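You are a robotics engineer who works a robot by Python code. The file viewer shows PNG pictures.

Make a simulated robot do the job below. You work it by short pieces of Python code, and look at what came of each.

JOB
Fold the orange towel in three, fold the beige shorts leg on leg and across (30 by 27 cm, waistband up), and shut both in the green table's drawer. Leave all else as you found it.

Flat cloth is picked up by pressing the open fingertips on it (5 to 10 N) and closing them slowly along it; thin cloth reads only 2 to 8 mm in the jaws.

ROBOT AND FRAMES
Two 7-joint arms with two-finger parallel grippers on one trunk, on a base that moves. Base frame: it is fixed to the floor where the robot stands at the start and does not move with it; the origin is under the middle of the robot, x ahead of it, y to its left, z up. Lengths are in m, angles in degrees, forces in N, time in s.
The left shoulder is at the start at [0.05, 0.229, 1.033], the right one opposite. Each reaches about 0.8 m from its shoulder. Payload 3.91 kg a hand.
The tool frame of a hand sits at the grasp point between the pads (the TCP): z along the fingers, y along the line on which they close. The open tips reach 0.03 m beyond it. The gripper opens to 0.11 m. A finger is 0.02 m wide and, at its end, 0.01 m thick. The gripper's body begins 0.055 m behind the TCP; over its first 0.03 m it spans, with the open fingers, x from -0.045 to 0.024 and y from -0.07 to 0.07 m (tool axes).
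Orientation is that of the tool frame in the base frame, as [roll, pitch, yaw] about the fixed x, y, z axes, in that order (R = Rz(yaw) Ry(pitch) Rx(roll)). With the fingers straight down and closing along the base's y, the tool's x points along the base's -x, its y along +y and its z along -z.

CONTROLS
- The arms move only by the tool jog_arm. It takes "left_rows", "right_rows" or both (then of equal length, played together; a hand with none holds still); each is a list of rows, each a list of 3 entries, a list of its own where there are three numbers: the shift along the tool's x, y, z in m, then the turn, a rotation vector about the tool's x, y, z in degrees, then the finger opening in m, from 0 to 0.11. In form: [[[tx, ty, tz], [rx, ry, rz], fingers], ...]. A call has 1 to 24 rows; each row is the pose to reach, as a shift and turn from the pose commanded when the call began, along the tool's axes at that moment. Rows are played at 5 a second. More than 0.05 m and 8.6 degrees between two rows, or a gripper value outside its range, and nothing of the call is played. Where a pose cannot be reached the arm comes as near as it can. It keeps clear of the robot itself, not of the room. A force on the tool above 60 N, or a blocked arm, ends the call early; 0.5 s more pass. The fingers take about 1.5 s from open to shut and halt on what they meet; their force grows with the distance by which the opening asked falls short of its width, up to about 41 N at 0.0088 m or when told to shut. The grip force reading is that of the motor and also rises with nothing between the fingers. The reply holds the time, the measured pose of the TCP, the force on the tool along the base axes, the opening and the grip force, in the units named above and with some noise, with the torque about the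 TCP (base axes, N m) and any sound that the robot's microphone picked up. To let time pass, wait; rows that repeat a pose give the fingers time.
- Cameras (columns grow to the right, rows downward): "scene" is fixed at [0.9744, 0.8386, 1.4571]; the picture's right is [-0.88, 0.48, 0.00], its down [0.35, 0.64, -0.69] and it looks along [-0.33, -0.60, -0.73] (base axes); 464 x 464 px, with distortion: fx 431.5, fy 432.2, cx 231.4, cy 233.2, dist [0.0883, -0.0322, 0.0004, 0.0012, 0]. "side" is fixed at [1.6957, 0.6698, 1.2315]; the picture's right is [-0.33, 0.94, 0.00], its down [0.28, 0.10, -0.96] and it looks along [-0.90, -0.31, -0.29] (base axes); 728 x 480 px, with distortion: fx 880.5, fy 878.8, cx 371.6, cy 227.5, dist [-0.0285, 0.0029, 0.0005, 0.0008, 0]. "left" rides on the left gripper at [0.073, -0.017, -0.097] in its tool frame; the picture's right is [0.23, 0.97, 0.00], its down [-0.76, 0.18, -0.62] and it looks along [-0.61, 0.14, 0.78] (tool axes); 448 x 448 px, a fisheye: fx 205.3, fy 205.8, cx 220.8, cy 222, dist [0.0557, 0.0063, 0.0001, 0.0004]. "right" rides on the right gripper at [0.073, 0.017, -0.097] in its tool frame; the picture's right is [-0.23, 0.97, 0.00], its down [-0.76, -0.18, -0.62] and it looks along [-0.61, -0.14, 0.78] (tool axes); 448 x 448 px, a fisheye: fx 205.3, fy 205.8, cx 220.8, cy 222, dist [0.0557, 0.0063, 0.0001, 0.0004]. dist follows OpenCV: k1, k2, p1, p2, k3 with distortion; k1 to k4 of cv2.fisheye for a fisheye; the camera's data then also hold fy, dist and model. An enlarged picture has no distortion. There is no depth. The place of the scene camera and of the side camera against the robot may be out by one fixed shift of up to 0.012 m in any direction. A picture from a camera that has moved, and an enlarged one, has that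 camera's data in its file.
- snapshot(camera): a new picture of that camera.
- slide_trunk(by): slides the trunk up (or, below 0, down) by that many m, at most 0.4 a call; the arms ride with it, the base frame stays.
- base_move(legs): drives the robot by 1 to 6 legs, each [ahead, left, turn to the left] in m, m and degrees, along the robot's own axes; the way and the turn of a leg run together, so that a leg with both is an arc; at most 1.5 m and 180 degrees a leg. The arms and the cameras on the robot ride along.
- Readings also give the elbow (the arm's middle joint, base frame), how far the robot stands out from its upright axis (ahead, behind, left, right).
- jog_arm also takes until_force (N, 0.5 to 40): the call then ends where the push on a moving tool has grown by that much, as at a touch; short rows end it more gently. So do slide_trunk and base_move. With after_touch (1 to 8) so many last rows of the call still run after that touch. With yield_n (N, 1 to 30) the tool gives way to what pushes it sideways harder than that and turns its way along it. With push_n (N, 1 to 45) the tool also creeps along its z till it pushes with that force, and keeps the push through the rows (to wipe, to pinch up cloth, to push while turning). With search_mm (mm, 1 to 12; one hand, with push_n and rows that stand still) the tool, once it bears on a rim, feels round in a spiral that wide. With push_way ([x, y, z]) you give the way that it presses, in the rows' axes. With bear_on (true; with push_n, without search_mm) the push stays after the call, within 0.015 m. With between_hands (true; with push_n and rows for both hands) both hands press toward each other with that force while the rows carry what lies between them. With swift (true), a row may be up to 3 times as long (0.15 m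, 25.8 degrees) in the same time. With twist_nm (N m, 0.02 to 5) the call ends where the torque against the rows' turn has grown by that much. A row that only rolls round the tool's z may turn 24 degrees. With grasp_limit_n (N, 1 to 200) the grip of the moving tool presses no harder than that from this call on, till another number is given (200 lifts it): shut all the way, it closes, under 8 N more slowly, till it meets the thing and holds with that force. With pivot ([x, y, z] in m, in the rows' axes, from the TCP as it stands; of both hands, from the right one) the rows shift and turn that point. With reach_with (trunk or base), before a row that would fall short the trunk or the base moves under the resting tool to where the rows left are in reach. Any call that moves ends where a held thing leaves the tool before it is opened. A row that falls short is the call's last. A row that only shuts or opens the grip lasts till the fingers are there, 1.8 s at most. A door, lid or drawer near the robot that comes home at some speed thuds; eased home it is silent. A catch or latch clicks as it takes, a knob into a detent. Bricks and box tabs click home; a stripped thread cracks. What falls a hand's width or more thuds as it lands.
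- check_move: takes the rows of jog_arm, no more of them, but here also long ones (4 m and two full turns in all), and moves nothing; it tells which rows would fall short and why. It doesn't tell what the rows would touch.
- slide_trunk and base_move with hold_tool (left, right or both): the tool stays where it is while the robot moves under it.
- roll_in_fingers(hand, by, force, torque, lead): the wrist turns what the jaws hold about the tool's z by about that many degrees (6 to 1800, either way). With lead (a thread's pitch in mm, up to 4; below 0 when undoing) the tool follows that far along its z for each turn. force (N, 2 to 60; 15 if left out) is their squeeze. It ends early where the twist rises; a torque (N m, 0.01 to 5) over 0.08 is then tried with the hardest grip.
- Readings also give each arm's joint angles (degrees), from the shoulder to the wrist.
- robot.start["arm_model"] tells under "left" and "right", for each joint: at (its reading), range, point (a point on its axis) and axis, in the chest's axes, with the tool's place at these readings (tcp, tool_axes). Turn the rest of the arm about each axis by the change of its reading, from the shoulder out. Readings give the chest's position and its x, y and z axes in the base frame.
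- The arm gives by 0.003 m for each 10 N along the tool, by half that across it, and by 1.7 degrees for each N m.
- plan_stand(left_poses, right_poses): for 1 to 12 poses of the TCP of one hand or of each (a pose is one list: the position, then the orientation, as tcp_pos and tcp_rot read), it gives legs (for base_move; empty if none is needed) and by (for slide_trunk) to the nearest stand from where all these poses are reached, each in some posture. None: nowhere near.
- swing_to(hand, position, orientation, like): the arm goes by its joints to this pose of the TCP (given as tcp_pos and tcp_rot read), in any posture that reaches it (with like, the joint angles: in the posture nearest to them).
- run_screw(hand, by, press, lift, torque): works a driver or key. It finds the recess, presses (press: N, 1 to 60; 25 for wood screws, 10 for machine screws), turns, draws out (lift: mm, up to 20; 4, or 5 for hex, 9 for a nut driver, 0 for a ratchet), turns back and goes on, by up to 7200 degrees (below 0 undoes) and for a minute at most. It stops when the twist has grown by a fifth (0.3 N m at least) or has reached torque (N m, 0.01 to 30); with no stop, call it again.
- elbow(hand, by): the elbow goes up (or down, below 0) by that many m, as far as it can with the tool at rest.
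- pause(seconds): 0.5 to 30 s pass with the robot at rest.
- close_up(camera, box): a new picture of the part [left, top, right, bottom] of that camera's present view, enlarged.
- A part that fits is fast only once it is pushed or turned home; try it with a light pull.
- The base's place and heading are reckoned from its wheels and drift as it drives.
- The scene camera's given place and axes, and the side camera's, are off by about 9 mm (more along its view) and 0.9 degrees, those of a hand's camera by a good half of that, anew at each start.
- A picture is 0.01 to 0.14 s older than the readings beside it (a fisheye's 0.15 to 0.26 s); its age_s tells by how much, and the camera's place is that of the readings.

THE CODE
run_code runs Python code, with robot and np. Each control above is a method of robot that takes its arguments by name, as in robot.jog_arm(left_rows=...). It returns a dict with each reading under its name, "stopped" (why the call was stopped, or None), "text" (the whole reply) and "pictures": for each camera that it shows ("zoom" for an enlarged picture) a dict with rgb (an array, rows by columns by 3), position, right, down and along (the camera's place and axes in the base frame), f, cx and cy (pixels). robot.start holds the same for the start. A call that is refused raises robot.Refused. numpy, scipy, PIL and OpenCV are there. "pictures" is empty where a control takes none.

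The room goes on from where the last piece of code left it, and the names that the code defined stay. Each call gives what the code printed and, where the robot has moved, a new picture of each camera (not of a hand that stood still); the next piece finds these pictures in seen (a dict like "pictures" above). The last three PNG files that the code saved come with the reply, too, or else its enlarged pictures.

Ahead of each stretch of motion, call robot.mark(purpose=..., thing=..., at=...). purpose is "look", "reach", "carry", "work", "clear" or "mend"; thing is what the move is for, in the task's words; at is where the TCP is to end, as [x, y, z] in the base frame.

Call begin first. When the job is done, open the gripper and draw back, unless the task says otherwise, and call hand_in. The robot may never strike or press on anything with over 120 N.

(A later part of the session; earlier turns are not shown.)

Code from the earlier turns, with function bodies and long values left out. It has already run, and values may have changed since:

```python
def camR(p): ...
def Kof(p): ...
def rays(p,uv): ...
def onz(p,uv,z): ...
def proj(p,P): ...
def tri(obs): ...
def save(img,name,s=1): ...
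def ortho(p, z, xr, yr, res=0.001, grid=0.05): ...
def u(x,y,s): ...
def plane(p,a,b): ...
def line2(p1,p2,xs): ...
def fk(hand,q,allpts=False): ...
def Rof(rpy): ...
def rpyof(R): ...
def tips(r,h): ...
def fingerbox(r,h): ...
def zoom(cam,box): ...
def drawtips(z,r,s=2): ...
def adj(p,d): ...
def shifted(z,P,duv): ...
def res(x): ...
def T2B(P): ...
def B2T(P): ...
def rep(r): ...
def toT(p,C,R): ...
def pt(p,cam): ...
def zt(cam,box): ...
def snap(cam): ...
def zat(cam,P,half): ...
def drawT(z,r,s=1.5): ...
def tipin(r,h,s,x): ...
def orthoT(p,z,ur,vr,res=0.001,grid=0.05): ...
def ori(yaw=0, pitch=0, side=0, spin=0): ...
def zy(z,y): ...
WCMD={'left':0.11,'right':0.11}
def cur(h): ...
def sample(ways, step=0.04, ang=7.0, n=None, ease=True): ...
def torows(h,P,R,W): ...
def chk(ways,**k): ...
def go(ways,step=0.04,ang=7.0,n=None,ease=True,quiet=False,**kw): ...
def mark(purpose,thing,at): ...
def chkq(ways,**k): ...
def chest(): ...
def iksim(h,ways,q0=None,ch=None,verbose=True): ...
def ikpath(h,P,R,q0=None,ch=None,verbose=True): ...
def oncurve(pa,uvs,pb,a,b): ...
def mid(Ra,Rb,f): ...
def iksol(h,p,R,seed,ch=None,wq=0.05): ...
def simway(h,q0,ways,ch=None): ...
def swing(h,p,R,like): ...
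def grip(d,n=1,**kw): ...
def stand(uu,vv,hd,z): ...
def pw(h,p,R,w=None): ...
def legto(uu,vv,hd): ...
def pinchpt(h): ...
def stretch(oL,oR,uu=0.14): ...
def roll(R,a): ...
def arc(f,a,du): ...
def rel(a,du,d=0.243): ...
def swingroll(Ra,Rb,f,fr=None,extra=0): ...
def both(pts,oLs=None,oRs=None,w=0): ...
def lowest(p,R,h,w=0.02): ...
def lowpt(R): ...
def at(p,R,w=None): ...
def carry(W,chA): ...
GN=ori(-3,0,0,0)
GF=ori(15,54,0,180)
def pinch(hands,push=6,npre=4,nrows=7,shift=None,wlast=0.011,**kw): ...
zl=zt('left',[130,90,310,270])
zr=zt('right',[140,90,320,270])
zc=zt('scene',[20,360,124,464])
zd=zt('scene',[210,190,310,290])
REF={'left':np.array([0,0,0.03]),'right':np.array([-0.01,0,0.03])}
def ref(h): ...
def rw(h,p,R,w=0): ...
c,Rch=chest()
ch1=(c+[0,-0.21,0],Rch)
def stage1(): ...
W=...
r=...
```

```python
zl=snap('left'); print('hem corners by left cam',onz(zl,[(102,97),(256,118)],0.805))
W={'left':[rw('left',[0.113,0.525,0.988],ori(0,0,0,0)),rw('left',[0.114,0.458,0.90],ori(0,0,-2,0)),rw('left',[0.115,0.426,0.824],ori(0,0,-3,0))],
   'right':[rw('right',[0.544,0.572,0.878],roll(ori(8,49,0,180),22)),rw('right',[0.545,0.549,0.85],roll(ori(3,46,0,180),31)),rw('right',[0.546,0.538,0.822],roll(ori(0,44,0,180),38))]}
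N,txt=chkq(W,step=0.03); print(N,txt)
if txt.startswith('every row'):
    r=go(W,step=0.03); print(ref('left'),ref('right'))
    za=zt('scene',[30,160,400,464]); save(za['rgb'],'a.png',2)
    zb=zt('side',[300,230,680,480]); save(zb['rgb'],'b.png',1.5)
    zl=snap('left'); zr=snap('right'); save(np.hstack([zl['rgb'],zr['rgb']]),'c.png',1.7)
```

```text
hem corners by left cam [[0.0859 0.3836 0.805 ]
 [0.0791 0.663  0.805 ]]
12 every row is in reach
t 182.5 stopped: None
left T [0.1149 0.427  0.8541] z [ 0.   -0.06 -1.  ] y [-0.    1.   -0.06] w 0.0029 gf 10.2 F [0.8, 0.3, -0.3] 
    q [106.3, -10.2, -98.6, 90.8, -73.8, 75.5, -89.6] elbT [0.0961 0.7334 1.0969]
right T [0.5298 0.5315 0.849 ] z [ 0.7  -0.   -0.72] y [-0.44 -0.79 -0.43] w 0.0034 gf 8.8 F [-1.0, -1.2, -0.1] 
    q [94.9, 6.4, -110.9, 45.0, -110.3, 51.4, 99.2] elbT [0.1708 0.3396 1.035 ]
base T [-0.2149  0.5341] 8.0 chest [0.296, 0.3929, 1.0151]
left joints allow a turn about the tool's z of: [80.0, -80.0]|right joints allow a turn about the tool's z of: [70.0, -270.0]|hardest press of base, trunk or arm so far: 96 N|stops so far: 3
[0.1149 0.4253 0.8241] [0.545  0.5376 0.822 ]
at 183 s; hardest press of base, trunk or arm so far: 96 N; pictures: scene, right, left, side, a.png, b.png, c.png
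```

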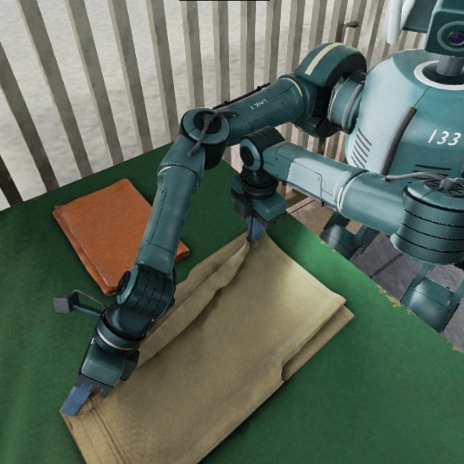

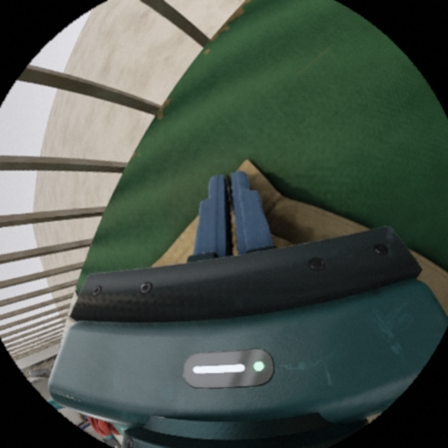

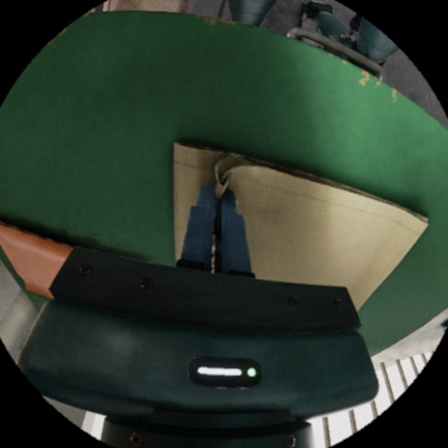

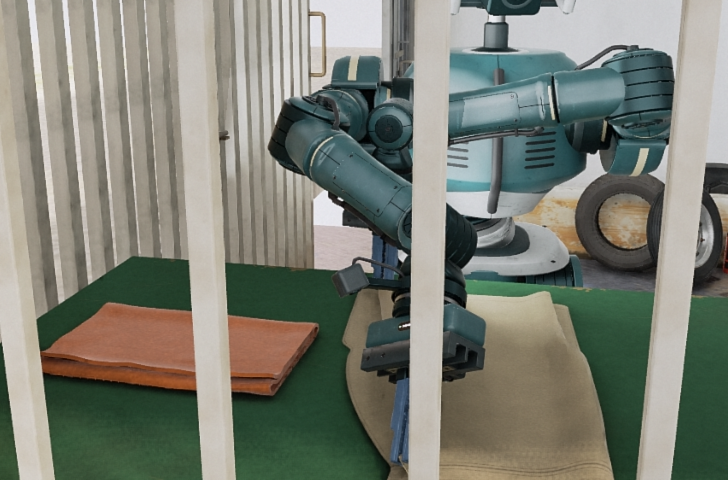

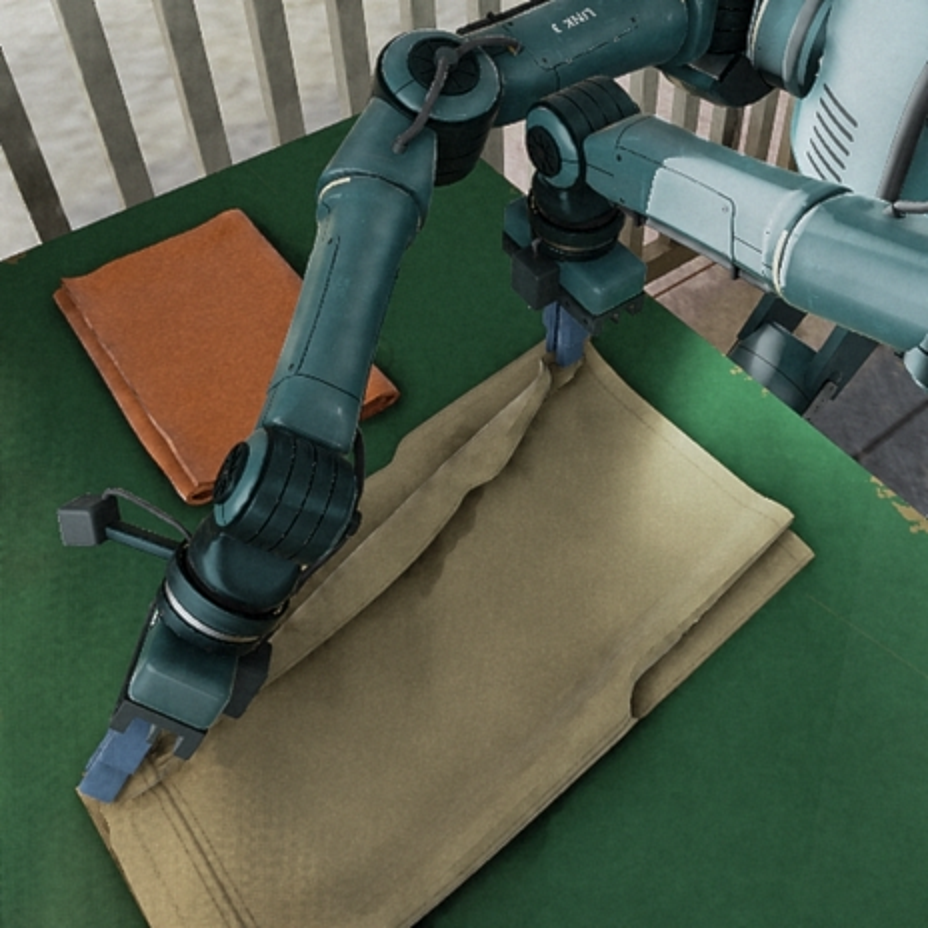

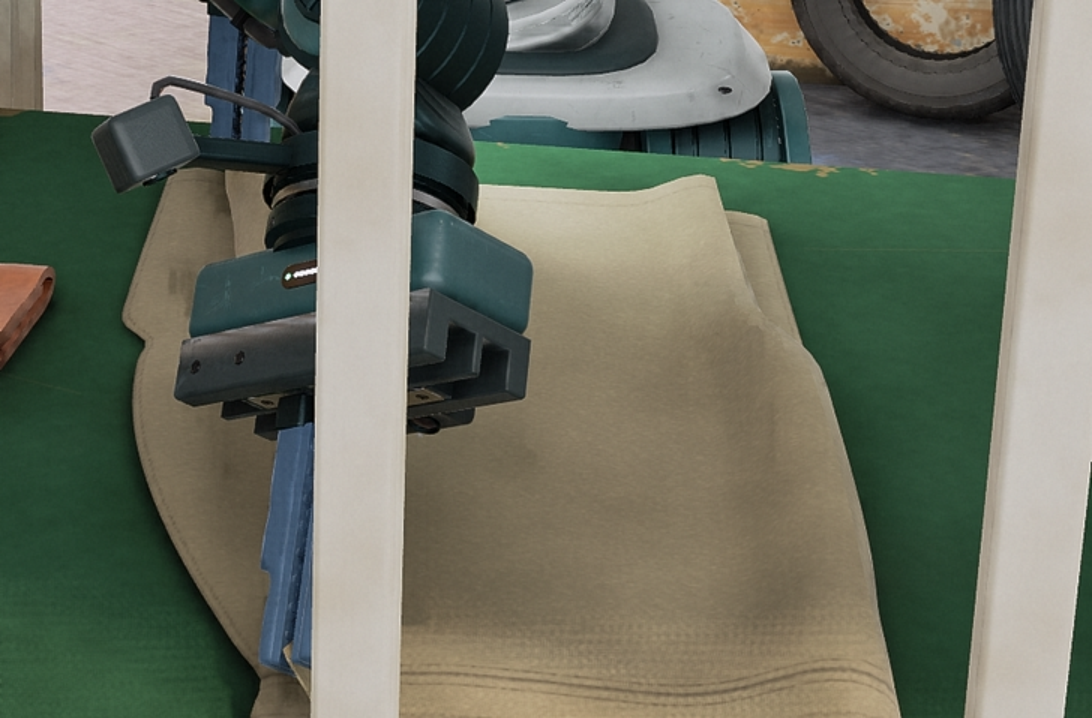

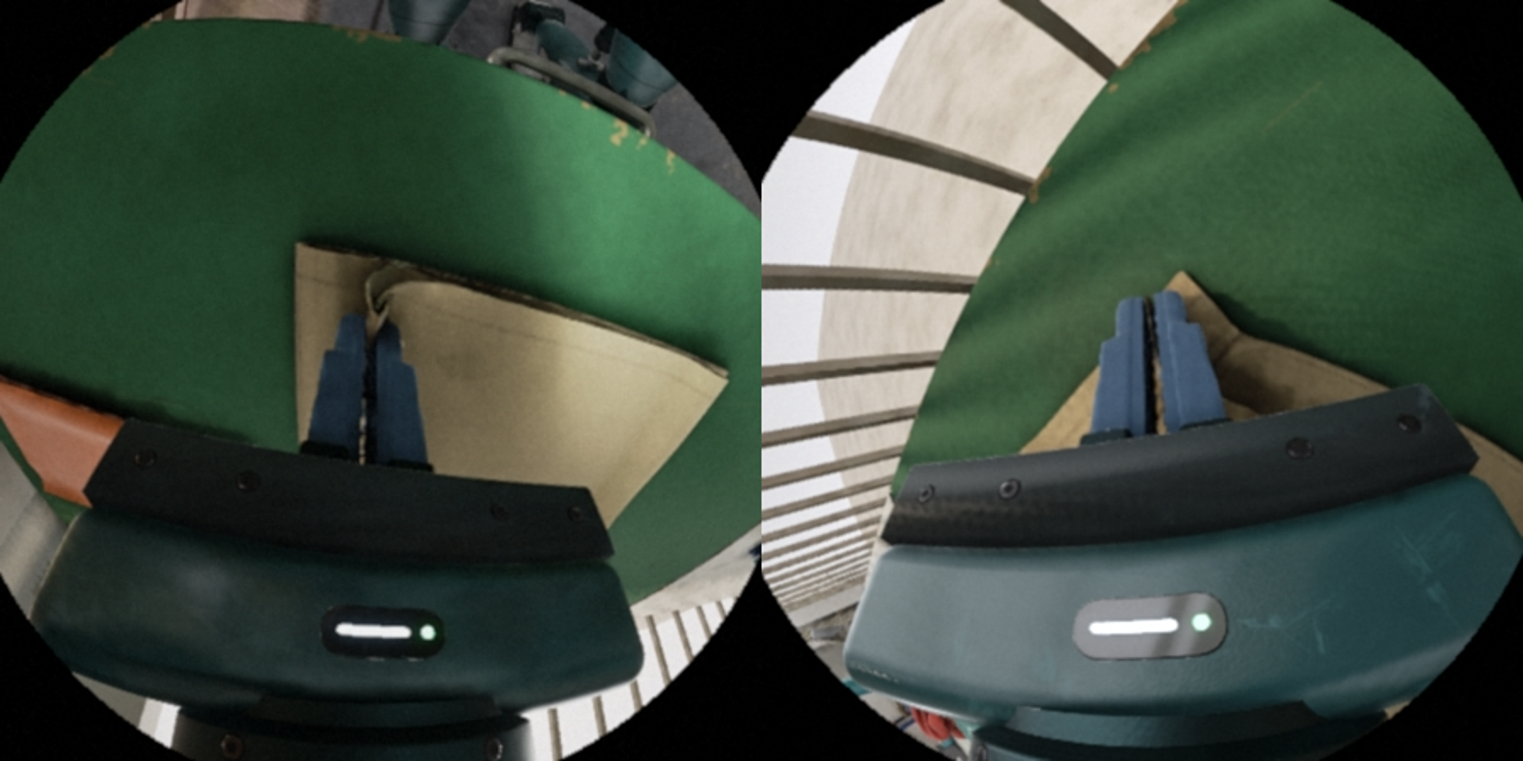

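```python
Rl=cur('left')[1]; Rr0=cur('right')[1]
W={'left':[rw('left',[0.115,0.424,0.825],Rl,0.014),rw('left',[0.115,0.414,0.836],ori(0,0,-7,0),0.03),rw('left',[0.116,0.412,0.865],ori(0,0,-10,0),0.035),rw('left',[0.14,0.47,0.92],ori(0,5,-10,0),0.04)],
   'right':[rw('right',[0.546,0.535,0.824],Rr0,0.014),rw('right',[0.548,0.52,0.836],Rr0,0.03),rw('right',[0.548,0.505,0.862],roll(ori(0,44,0,180),30),0.035),rw('right',[0.52,0.48,0.91],roll(ori(0,40,0,180),15),0.04)]}
N,txt=chkq(W,step=0.016); print(N,txt)
if txt.startswith('every row'):
    mark('clear','beige shorts',W['right'][-1][0])
    r=go(W,step=0.016)
    za=zt('scene',[30,160,400,464]); save(za['rgb'],'a.png',2)
    zb=zt('side',[300,230,680,480]); save(zb['rgb'],'b.png',1.5)
    zl=snap('left'); zr=snap('right'); save(np.hstack([zl['rgb'],zr['rgb']]),'c.png',1.7)
```

```text
11 every row is in reach
t 185.5 stopped: None
left T [0.1377 0.4749 0.9501] z [ 0.09 -0.17 -0.98] y [ 0.02  0.99 -0.17] w 0.0391 gf 0.1 F [-0.9, -0.1, -0.1] 
    q [113.5, 3.7, -90.2, 97.9, -71.0, 77.8, -94.1] elbT [0.0814 0.8058 1.138 ]
right T [0.5093 0.4766 0.9389] z [ 0.64  0.   -0.77] y [-0.2  -0.97 -0.16] w 0.0389 gf 0.0 F [0.4, -0.2, -0.1] 
    q [105.8, 17.6, -107.9, 57.2, -101.3, 60.8, 68.4] elbT [0.162  0.2782 1.091 ]
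base T [-0.2149  0.5341] 8.0 chest [0.2958, 0.3926, 1.0148]
left joints allow a turn about the tool's z of: [80.0, -310.0]|right joints allow a turn about the tool's z of: [100.0, -240.0]|hardest press of base, trunk or arm so far: 96 N|stops so far: 3
at 185 s; hardest press of base, trunk or arm so far: 96 N; pictures: scene, right, left, side, a.png, b.png, c.png
```

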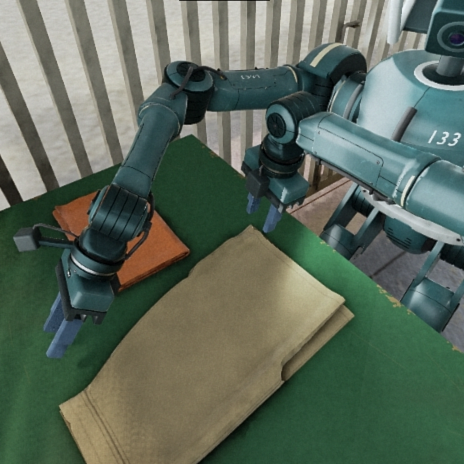

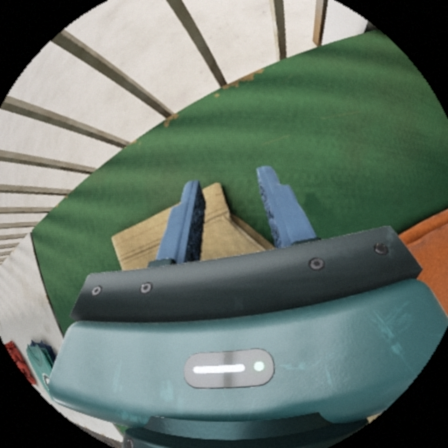

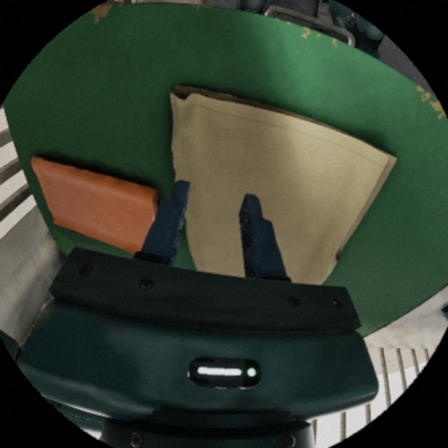

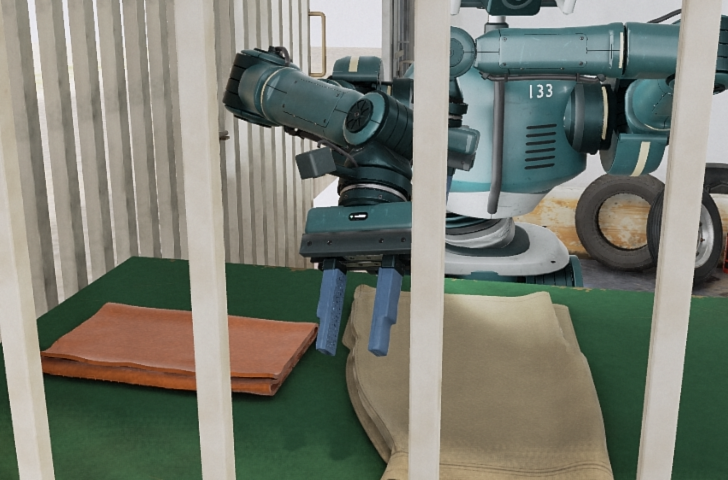

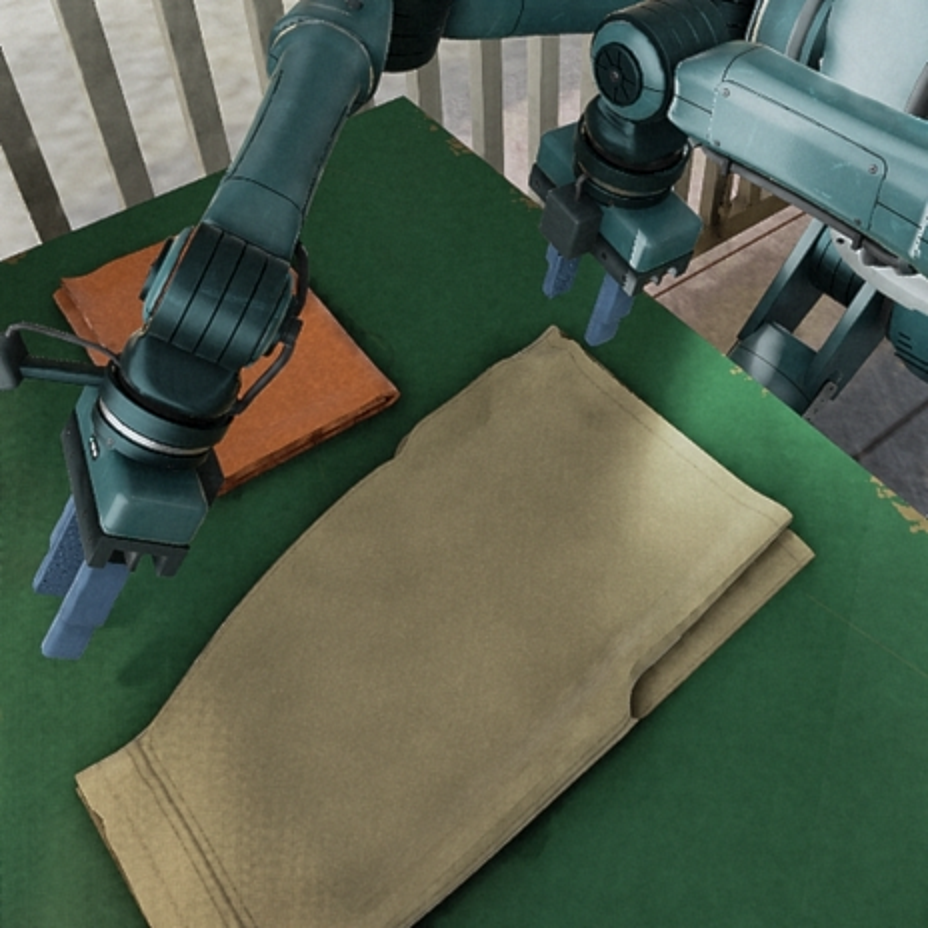

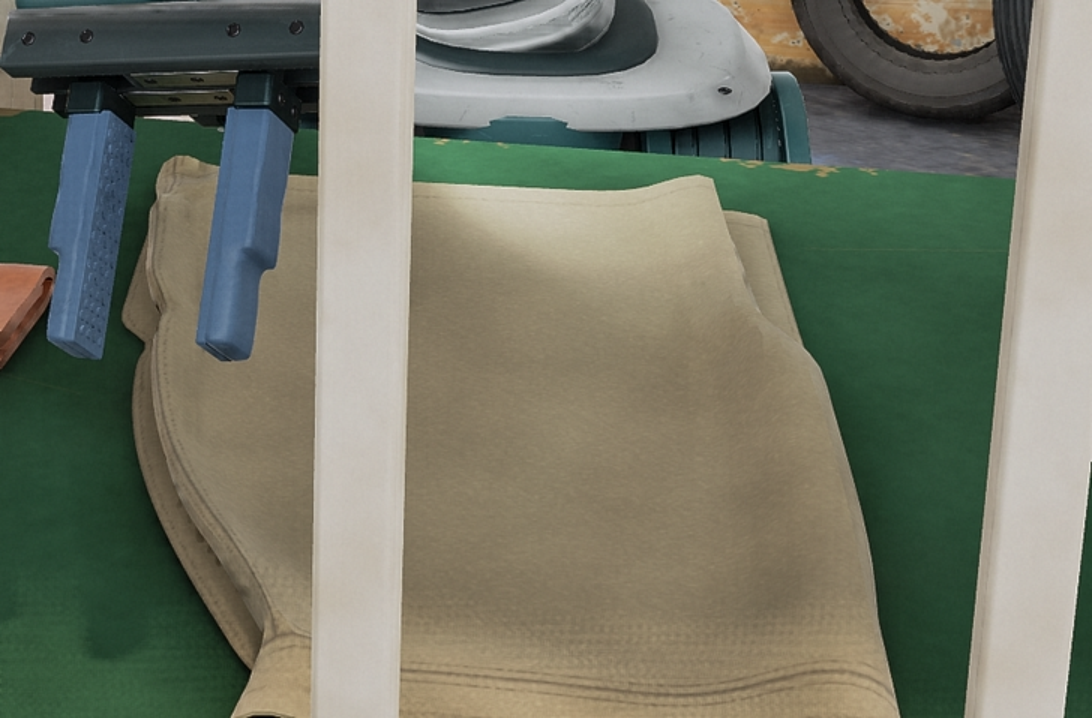

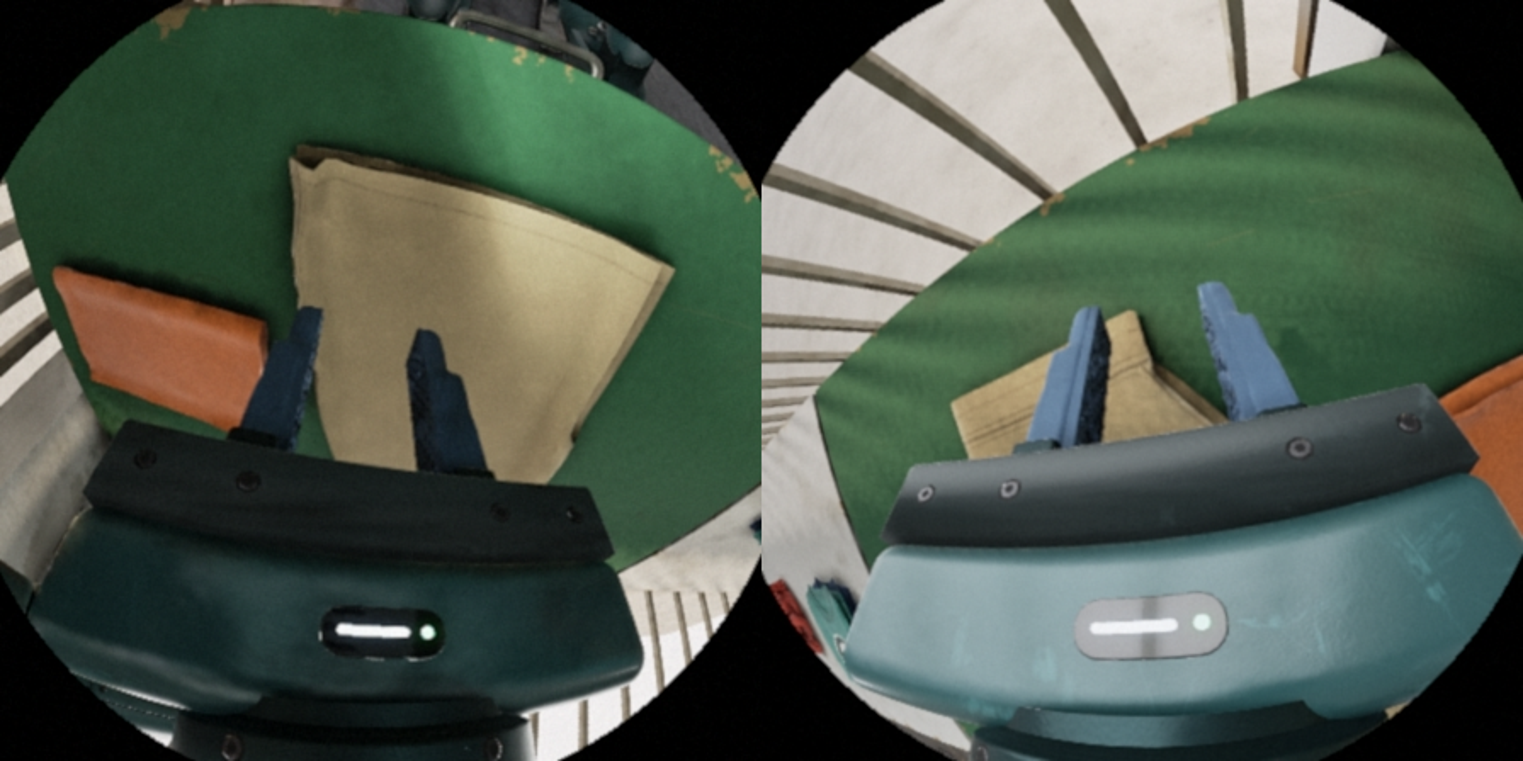

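```python
sc=snap('scene'); sd=snap('side')
save(np.hstack([orthoT(sc,0.806,(0.03,0.62),(0.33,0.78),0.0006,0.01),orthoT(sd,0.806,(0.03,0.62),(0.33,0.78),0.0006,0.01)]),'a.png')
print('fold edge',tri([(za,u(638,718,2)),(zb,u(822,372,1.5))]))
print('top inner hem',tri([(za,u(793,517,2)),(zb,u(714,178,1.5))]))
print('bottom inner hem',tri([(za,u(814,556,2)),(zb,u(768,219,1.5))]))
print('waistband seam top',tri([(za,u(135,738,2)),(zb,u(268,635,1.5))]))
```

```text
fold edge (array([0.2688, 0.685 , 0.81  ]), [0.0017, 0.0017])
top inner hem (array([0.0874, 0.6409, 0.8213]), [0.0004, 0.0004])
bottom inner hem (array([0.0886, 0.6663, 0.8036]), [0.0008, 0.0008])
waistband seam top (array([0.5238, 0.5118, 0.8179]), [0.0004, 0.0004])
at 185 s; hardest press of base, trunk or arm so far: 96 N; pictures: a.png
```

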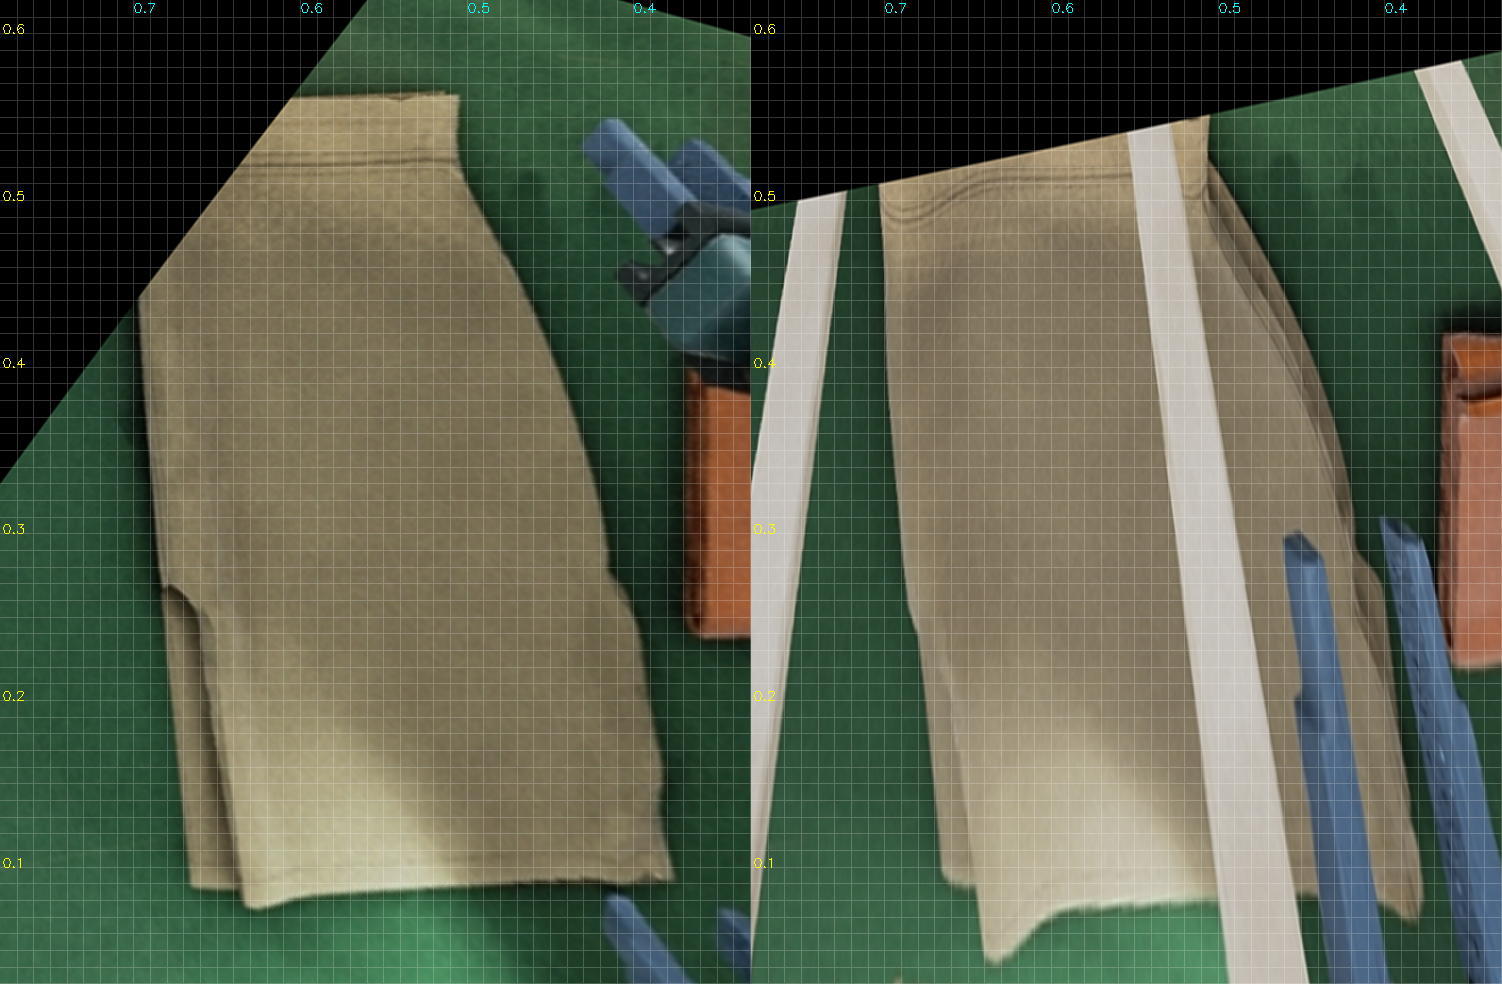

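```python
GL3=ori(2,0,-8,0); GR3=ori(2,0,8,180)
REF={'left':np.array([0,0,0.03]),'right':np.array([0,0,0.03])}
pL=np.array([0.346,0.683,0.803]); pR=np.array([0.353,0.448,0.803])
def approach(): return {'left':[rw('left',[0.28,0.64,0.895],ori(1,2,-9,0),0.04),rw('left',pL+[0,0,0.034],GL3,0.04)],
   'right':[rw('right',[0.42,0.45,0.885],mid(cur('right')[1],GR3,0.6),0.044),rw('right',pR+[0,0,0.034],GR3,0.044)]}
W=approach()
W2={'left':W['left']+[rw('left',pL,GL3),rw('left',[0.37,0.667,1.08],GL3),rw('left',[0.25,0.667,0.95],ori(0,10,-8,0)),rw('left',[0.12,0.667,0.835],ori(0,25,-8,0))],
    'right':W['right']+[rw('right',pR,GR3),rw('right',[0.37,0.465,1.08],GR3),rw('right',[0.25,0.465,0.95],ori(0,10,8,180)),rw('right',[0.12,0.465,0.835],ori(0,25,8,180))]}
N,txt=chkq(W2); print(N,txt)
for h in W2: iksim(h,W2[h][:3]); iksim(h,W2[h][:4]); iksim(h,W2[h])
```

```text
32 left hand would fall short: row 14, 15, 16 (row 14: the arm is stretched; short by 0.049 m and 0.0 degrees; another posture of the arm reaches the last pose; with reach_with the robot looks for a place from which the rows are in reach)
right hand would fall short: row 23, 24 (row 23: joint 4 at its end (1 is at the shoulder); short by 0.01 m and 1.0 degrees; the last pose is in reach with the trunk moved by -0.1 m; with reach_with the robot looks for a place from which the rows are in reach)
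left q [  95.   16.  -99.   60.  -76.   81. -143.] worst 0.0 elbow [0.09  0.872 1.039] min v 0.821
left q [ 118.   -9.  -90.    7.  -73.  110. -164.] worst 21.7 elbow [0.074 0.733 1.154] min v 0.733
left q [ 103.   43.  -98.  141. -109.   76.  -88.] worst 21.7 elbow [0.003 0.995 1.065] min v 0.732
right q [  99.   33. -103.   77.  -75.   78.   48.] worst 0.0 elbow [0.149 0.199 1.051] min v 0.198
right q [120.  12. -96.  34. -66. 110.  33.] worst 0.0 elbow [0.133 0.306 1.168] min v 0.197
right q [ 115.   38. -107.  141. -100.   76.  111.] worst 25.9 elbow [0.119 0.172 1.119] min v 0.135
at 185 s; hardest press of base, trunk or arm so far: 96 N; pictures: scene, side
```

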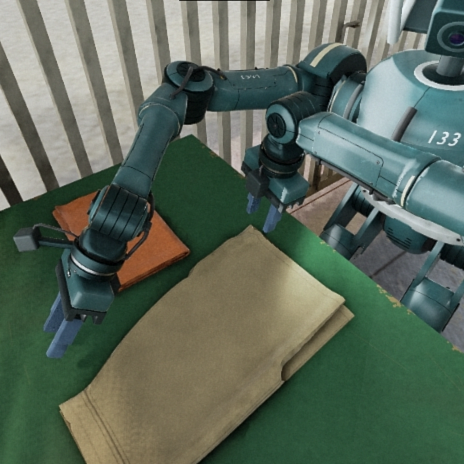

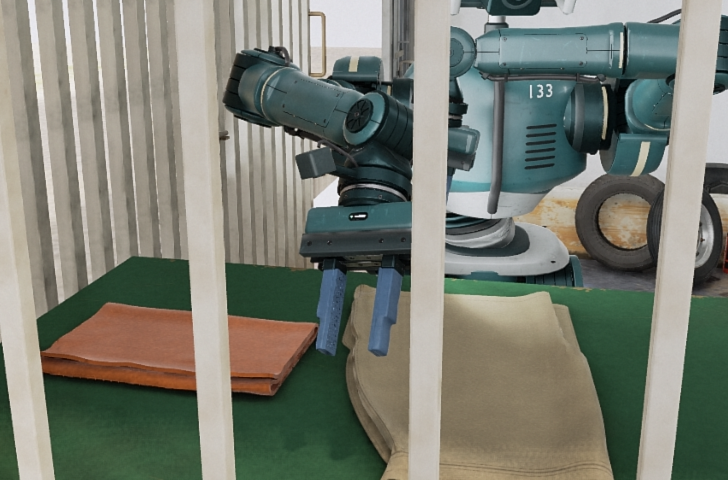

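```python
W2={'left':W['left']+[rw('left',pL,GL3),rw('left',[0.365,0.667,1.085],ori(0,14,-5,0)),rw('left',[0.25,0.667,0.95],ori(0,15,-5,0)),rw('left',[0.125,0.667,0.835],ori(0,15,-5,0))],
    'right':W['right']+[rw('right',pR,GR3),rw('right',[0.365,0.465,1.085],ori(0,14,5,180)),rw('right',[0.25,0.465,0.95],ori(0,15,3,180)),rw('right',[0.125,0.465,0.835],ori(0,15,0,180))]}
N,txt=chkq(W2); print(N,txt)
if txt.startswith('every row'):
    mark('reach','beige shorts',pR+[0,0,0.03])
    r=go(W)
    zl=snap('left'); zr=snap('right')
    save(np.hstack([orthoT(zl,0.808,(0.25,0.45),(0.6,0.8),0.0004,0.01),orthoT(zr,0.808,(0.25,0.45),(0.35,0.55),0.0004,0.01)]),'c.png')
    zb=zt('side',[330,280,680,480]); save(drawT(zb,r,1.6),'b.png')
```

```text
32 every row is in reach
t 188.0 stopped: None
left T [0.3459 0.6871 0.866 ] z [ 0.   -0.14 -0.99] y [-0.03  0.99 -0.14] w 0.0391 gf 0.0 F [-0.4, 0.0, -0.5] 
    q [97.4, 15.4, -96.7, 59.0, -74.8, 84.9, -143.4] elbT [0.0888 0.8716 1.053 ]
right T [0.3532 0.4448 0.8671] z [-0.    0.14 -0.99] y [ 0.03 -0.99 -0.14] w 0.042 gf 0.1 F [-0.1, -0.1, 0.5] 
    q [101.9, 32.8, -102.3, 76.5, -73.6, 80.6, 47.8] elbT [0.1466 0.1996 1.068 ]
base T [-0.2149  0.5341] 8.0 chest [0.2957, 0.3927, 1.0162]
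left joints allow a turn about the tool's z of: [30.0, -330.0]|right joints allow a turn about the tool's z of: [140.0, -220.0]|hardest press of base, trunk or arm so far: 96 N|stops so far: 3
at 188 s; hardest press of base, trunk or arm so far: 96 N; pictures: scene, right, left, side, c.png, b.png
```

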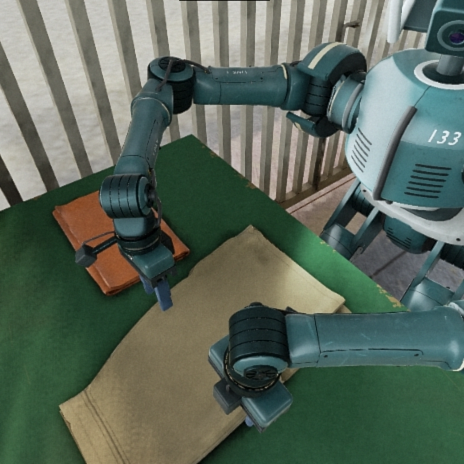

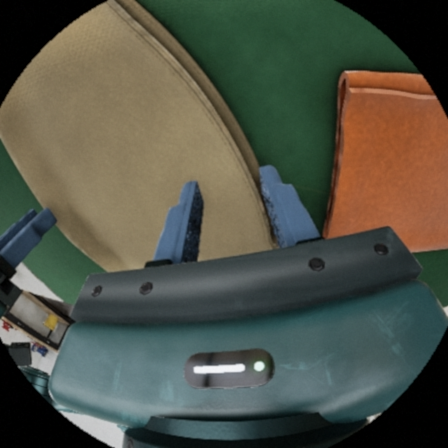

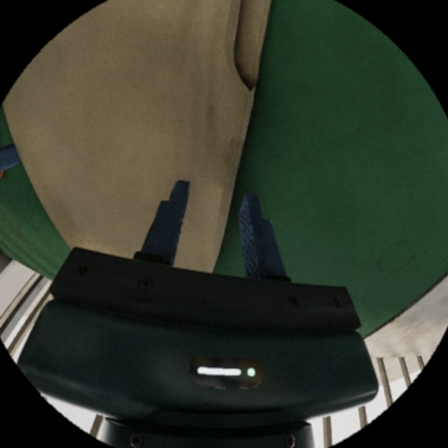

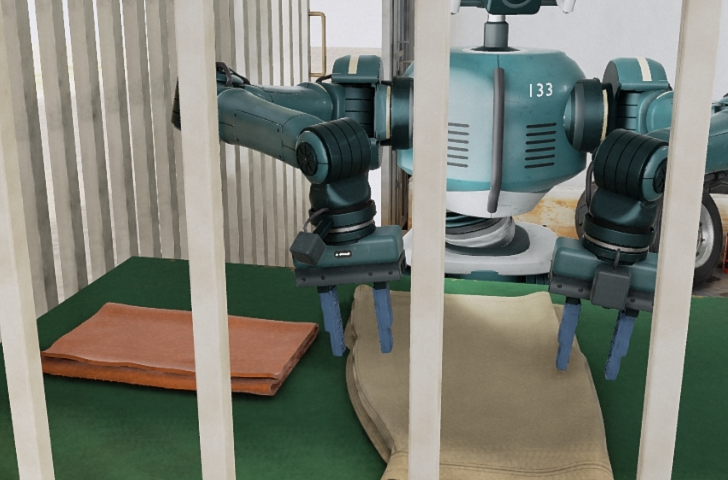

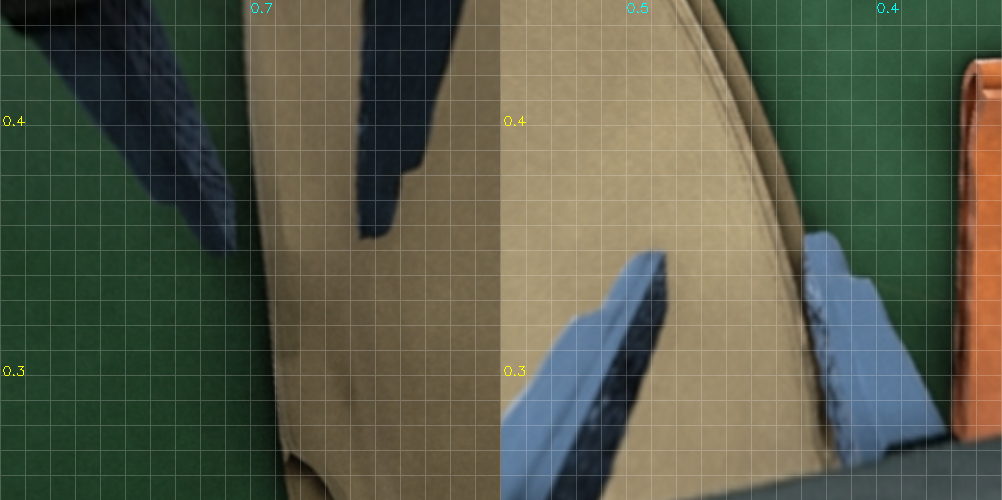

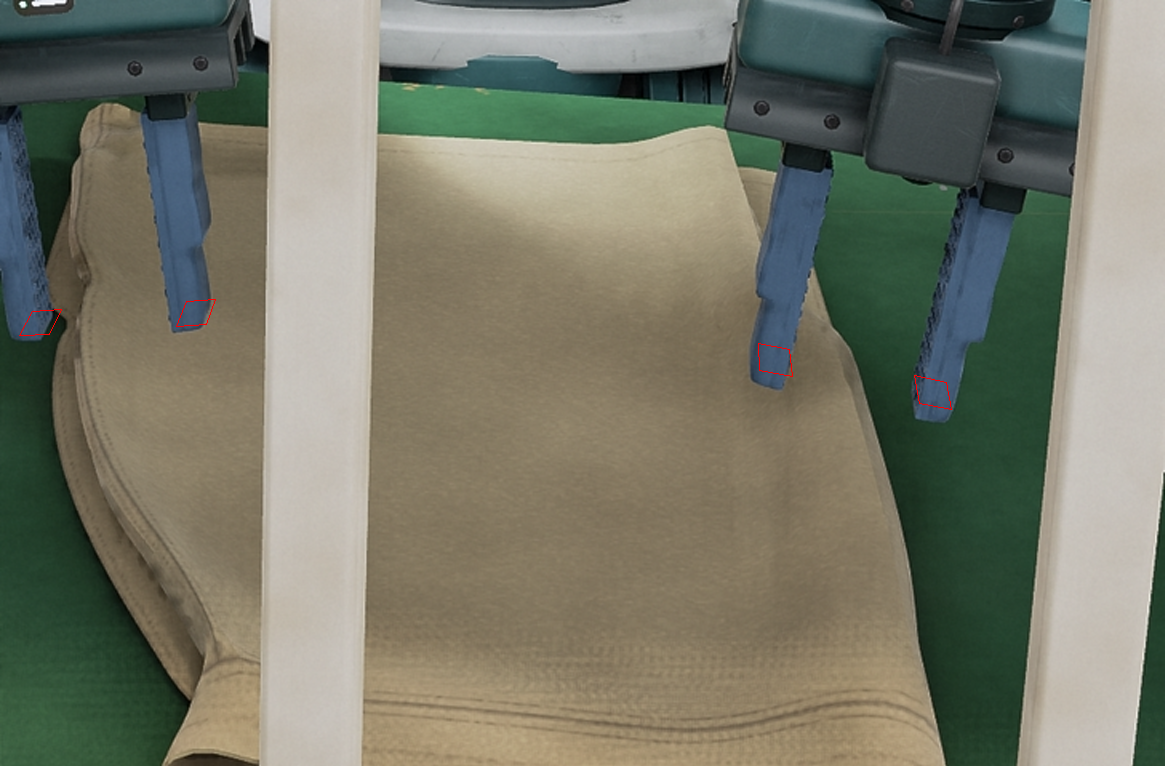

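```python
r=go({'left':[rw('left',[0.346,0.680,0.813],GL3,0.04)],'right':[rw('right',[0.353,0.447,0.813],GR3,0.044)]},n=3,quiet=True)
if not r['stopped']:
    r=pinch(['left','right'],7,npre=5,shift={'left':[0,-0.016,0],'right':[0,0.018,0]},wlast=0.014)
    print(ref('left'),ref('right'))
zl=zt('left',[120,80,320,280]); zr=zt('right',[130,80,330,280]); save(np.hstack([zl['rgb'],zr['rgb']]),'a.png',1.7)
zb=zt('side',[330,280,680,480]); save(zb['rgb'],'b.png',1.6)
```

```text
t 192.2 stopped: None
left T [0.3457 0.6669 0.8366] z [ 0.01 -0.13 -0.99] y [-0.04  0.99 -0.13] w 0.0065 gf 8.9 F [-2.0, 2.2, 6.9] 
    q [94.7, 13.0, -97.6, 58.8, -76.8, 81.8, -141.0] elbT [0.0951 0.8586 1.0379]
right T [0.3528 0.461  0.8355] z [-0.    0.13 -0.99] y [ 0.03 -0.99 -0.13] w 0.0024 gf 40.8 F [-0.2, -2.2, 6.2] 
    q [98.6, 30.2, -103.0, 75.5, -75.6, 77.6, 49.2] elbT [0.1542 0.2128 1.0531]
base T [-0.2149  0.5341] 8.0 chest [0.2948, 0.3927, 1.0161]
left joints allow a turn about the tool's z of: [30.0, -320.0]|right joints allow a turn about the tool's z of: [140.0, -220.0]|hardest press of base, trunk or arm so far: 96 N|stops so far: 3
[0.346  0.6629 0.8069] [0.3528 0.4651 0.8058]
at 192 s; hardest press of base, trunk or arm so far: 96 N; pictures: scene, right, left, side, a.png, b.png
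```

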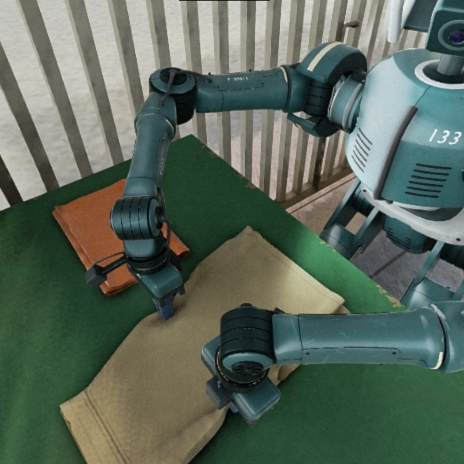

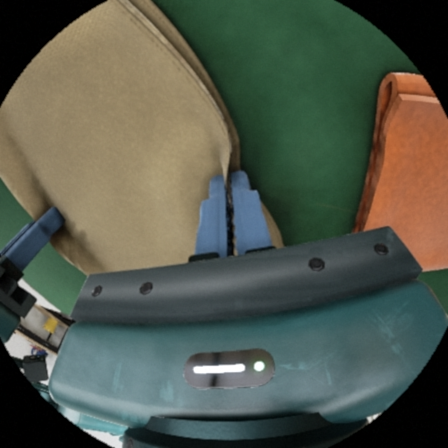

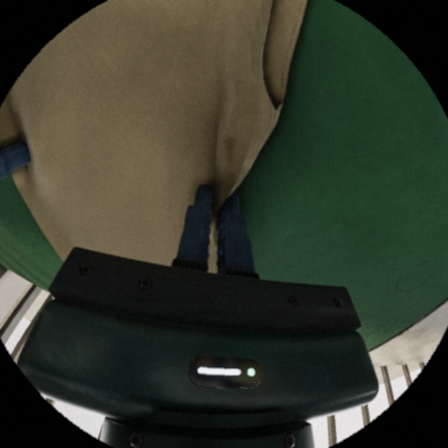

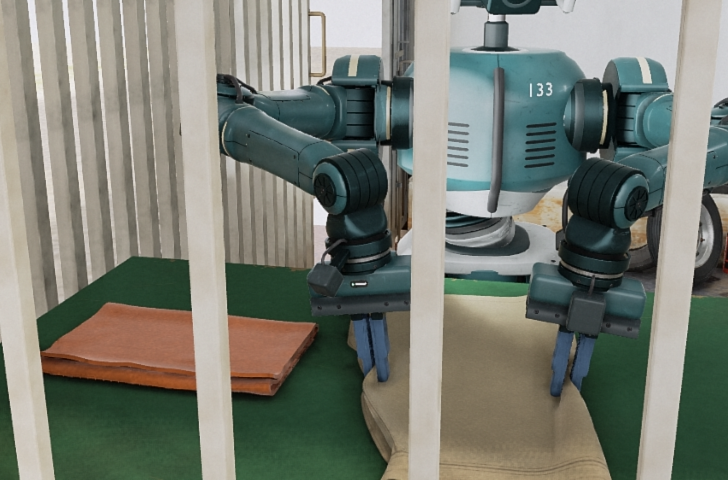

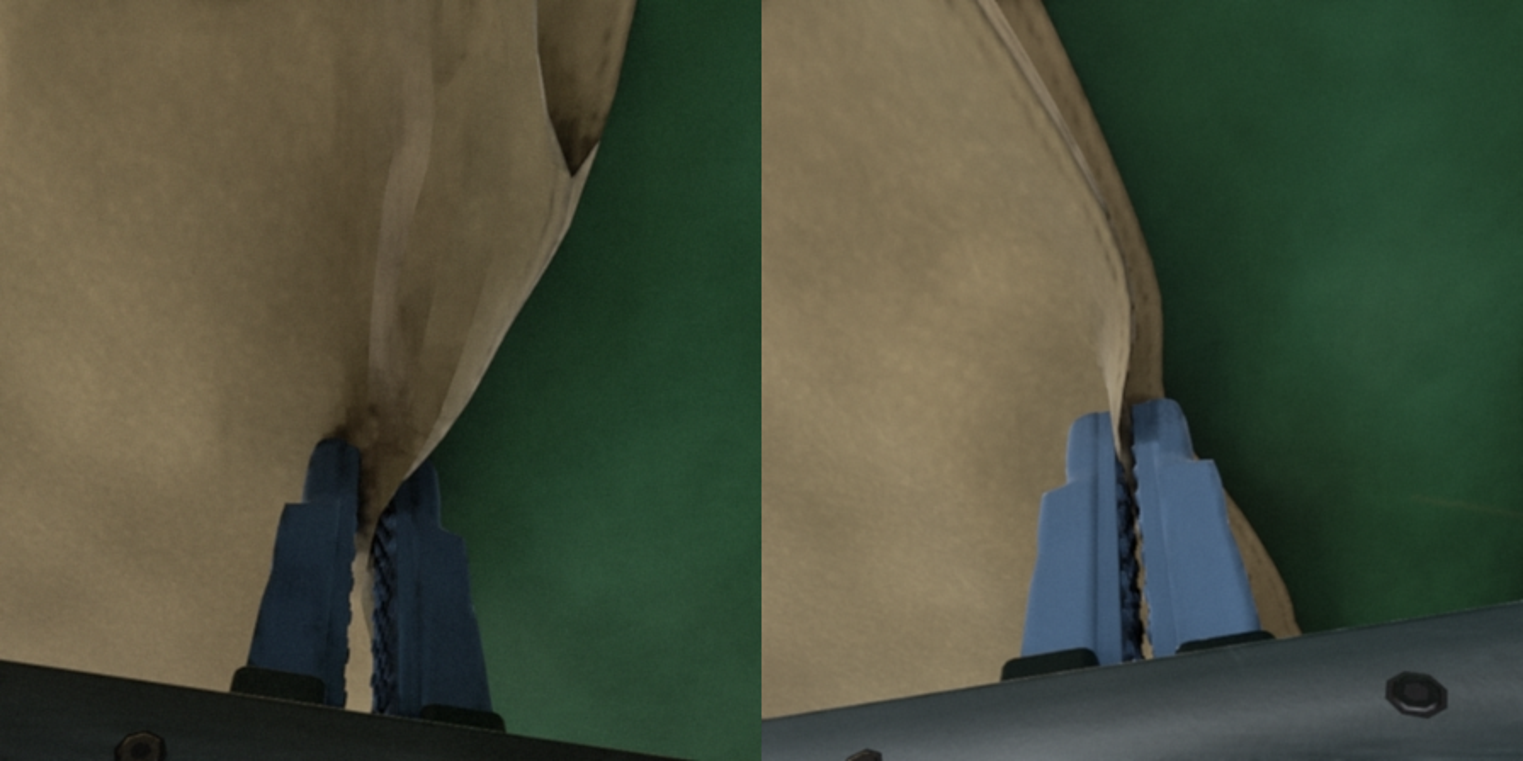

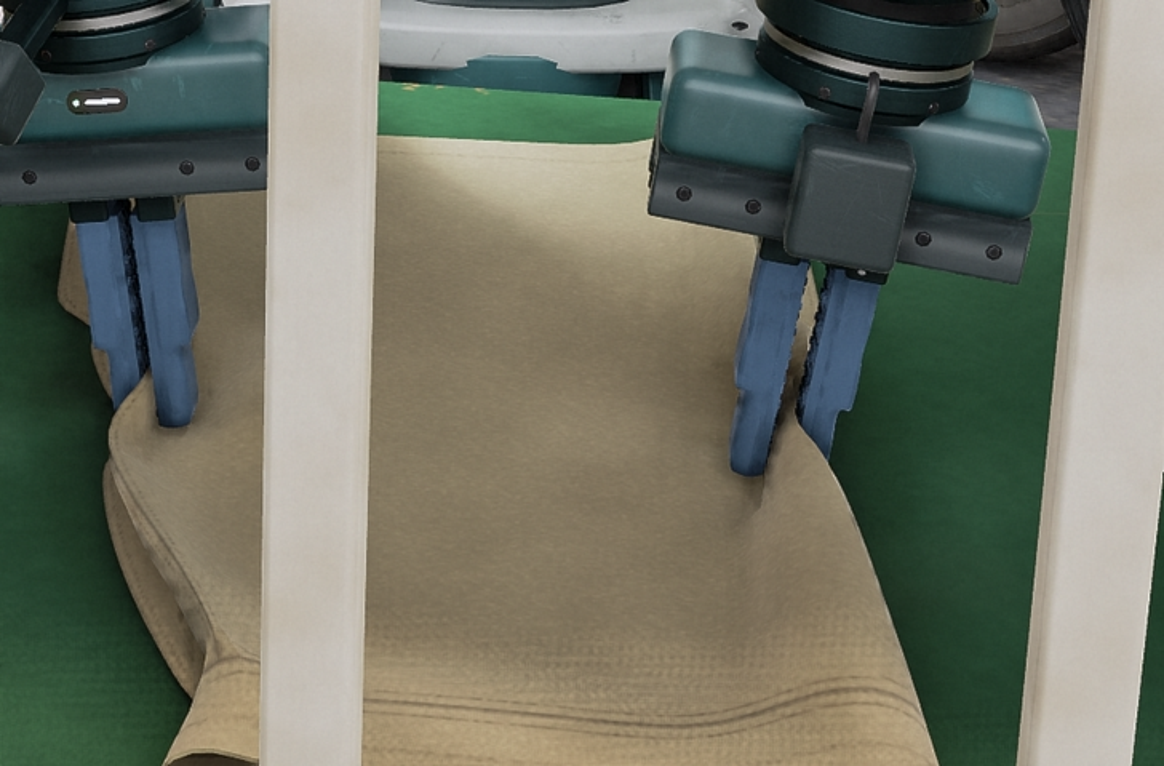

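```python
mark('mend','beige shorts',[0.353,0.448,0.85])
r=go({'right':[rw('right',[0.353,0.464,0.809],GR3,0.012),rw('right',[0.353,0.455,0.818],GR3,0.035),rw('right',[0.353,0.449,0.822],GR3,0.05)]},n=6)
zr=snap('right'); save(orthoT(zr,0.806,(0.25,0.45),(0.35,0.55),0.0003,0.01),'c.png')
zr=zt('right',[130,80,330,280]); save(zr['rgb'],'a.png',1.7)
zb=zt('side',[310,310,440,470]); save(zb['rgb'],'b.png',1.6)
```

```text
t 194.9 stopped: None
left T [0.3459 0.6669 0.8366] z [ 0.01 -0.14 -0.99] y [-0.04  0.99 -0.14] w 0.0065 gf 7.8 F [-2.1, 1.9, 6.9] 
    q [94.7, 13.0, -97.6, 58.8, -76.8, 81.8, -141.0] elbT [0.0941 0.8588 1.0391]
right T [0.3533 0.446  0.8483] z [-0.01  0.14 -0.99] y [ 0.04 -0.99 -0.14] w 0.0502 gf 0.1 F [0.0, 0.1, 0.3] 
    q [99.7, 32.5, -102.3, 76.3, -74.7, 79.3, 47.4] elbT [0.149  0.2014 1.0582]
base T [-0.2149  0.5341] 8.0 chest [0.2952, 0.3928, 1.0162]
right joints allow a turn about the tool's z of: [130.0, -220.0]|hardest press of base, trunk or arm so far: 96 N|stops so far: 3
at 195 s; hardest press of base, trunk or arm so far: 96 N; pictures: scene, right, side, c.png, a.png, b.png
```

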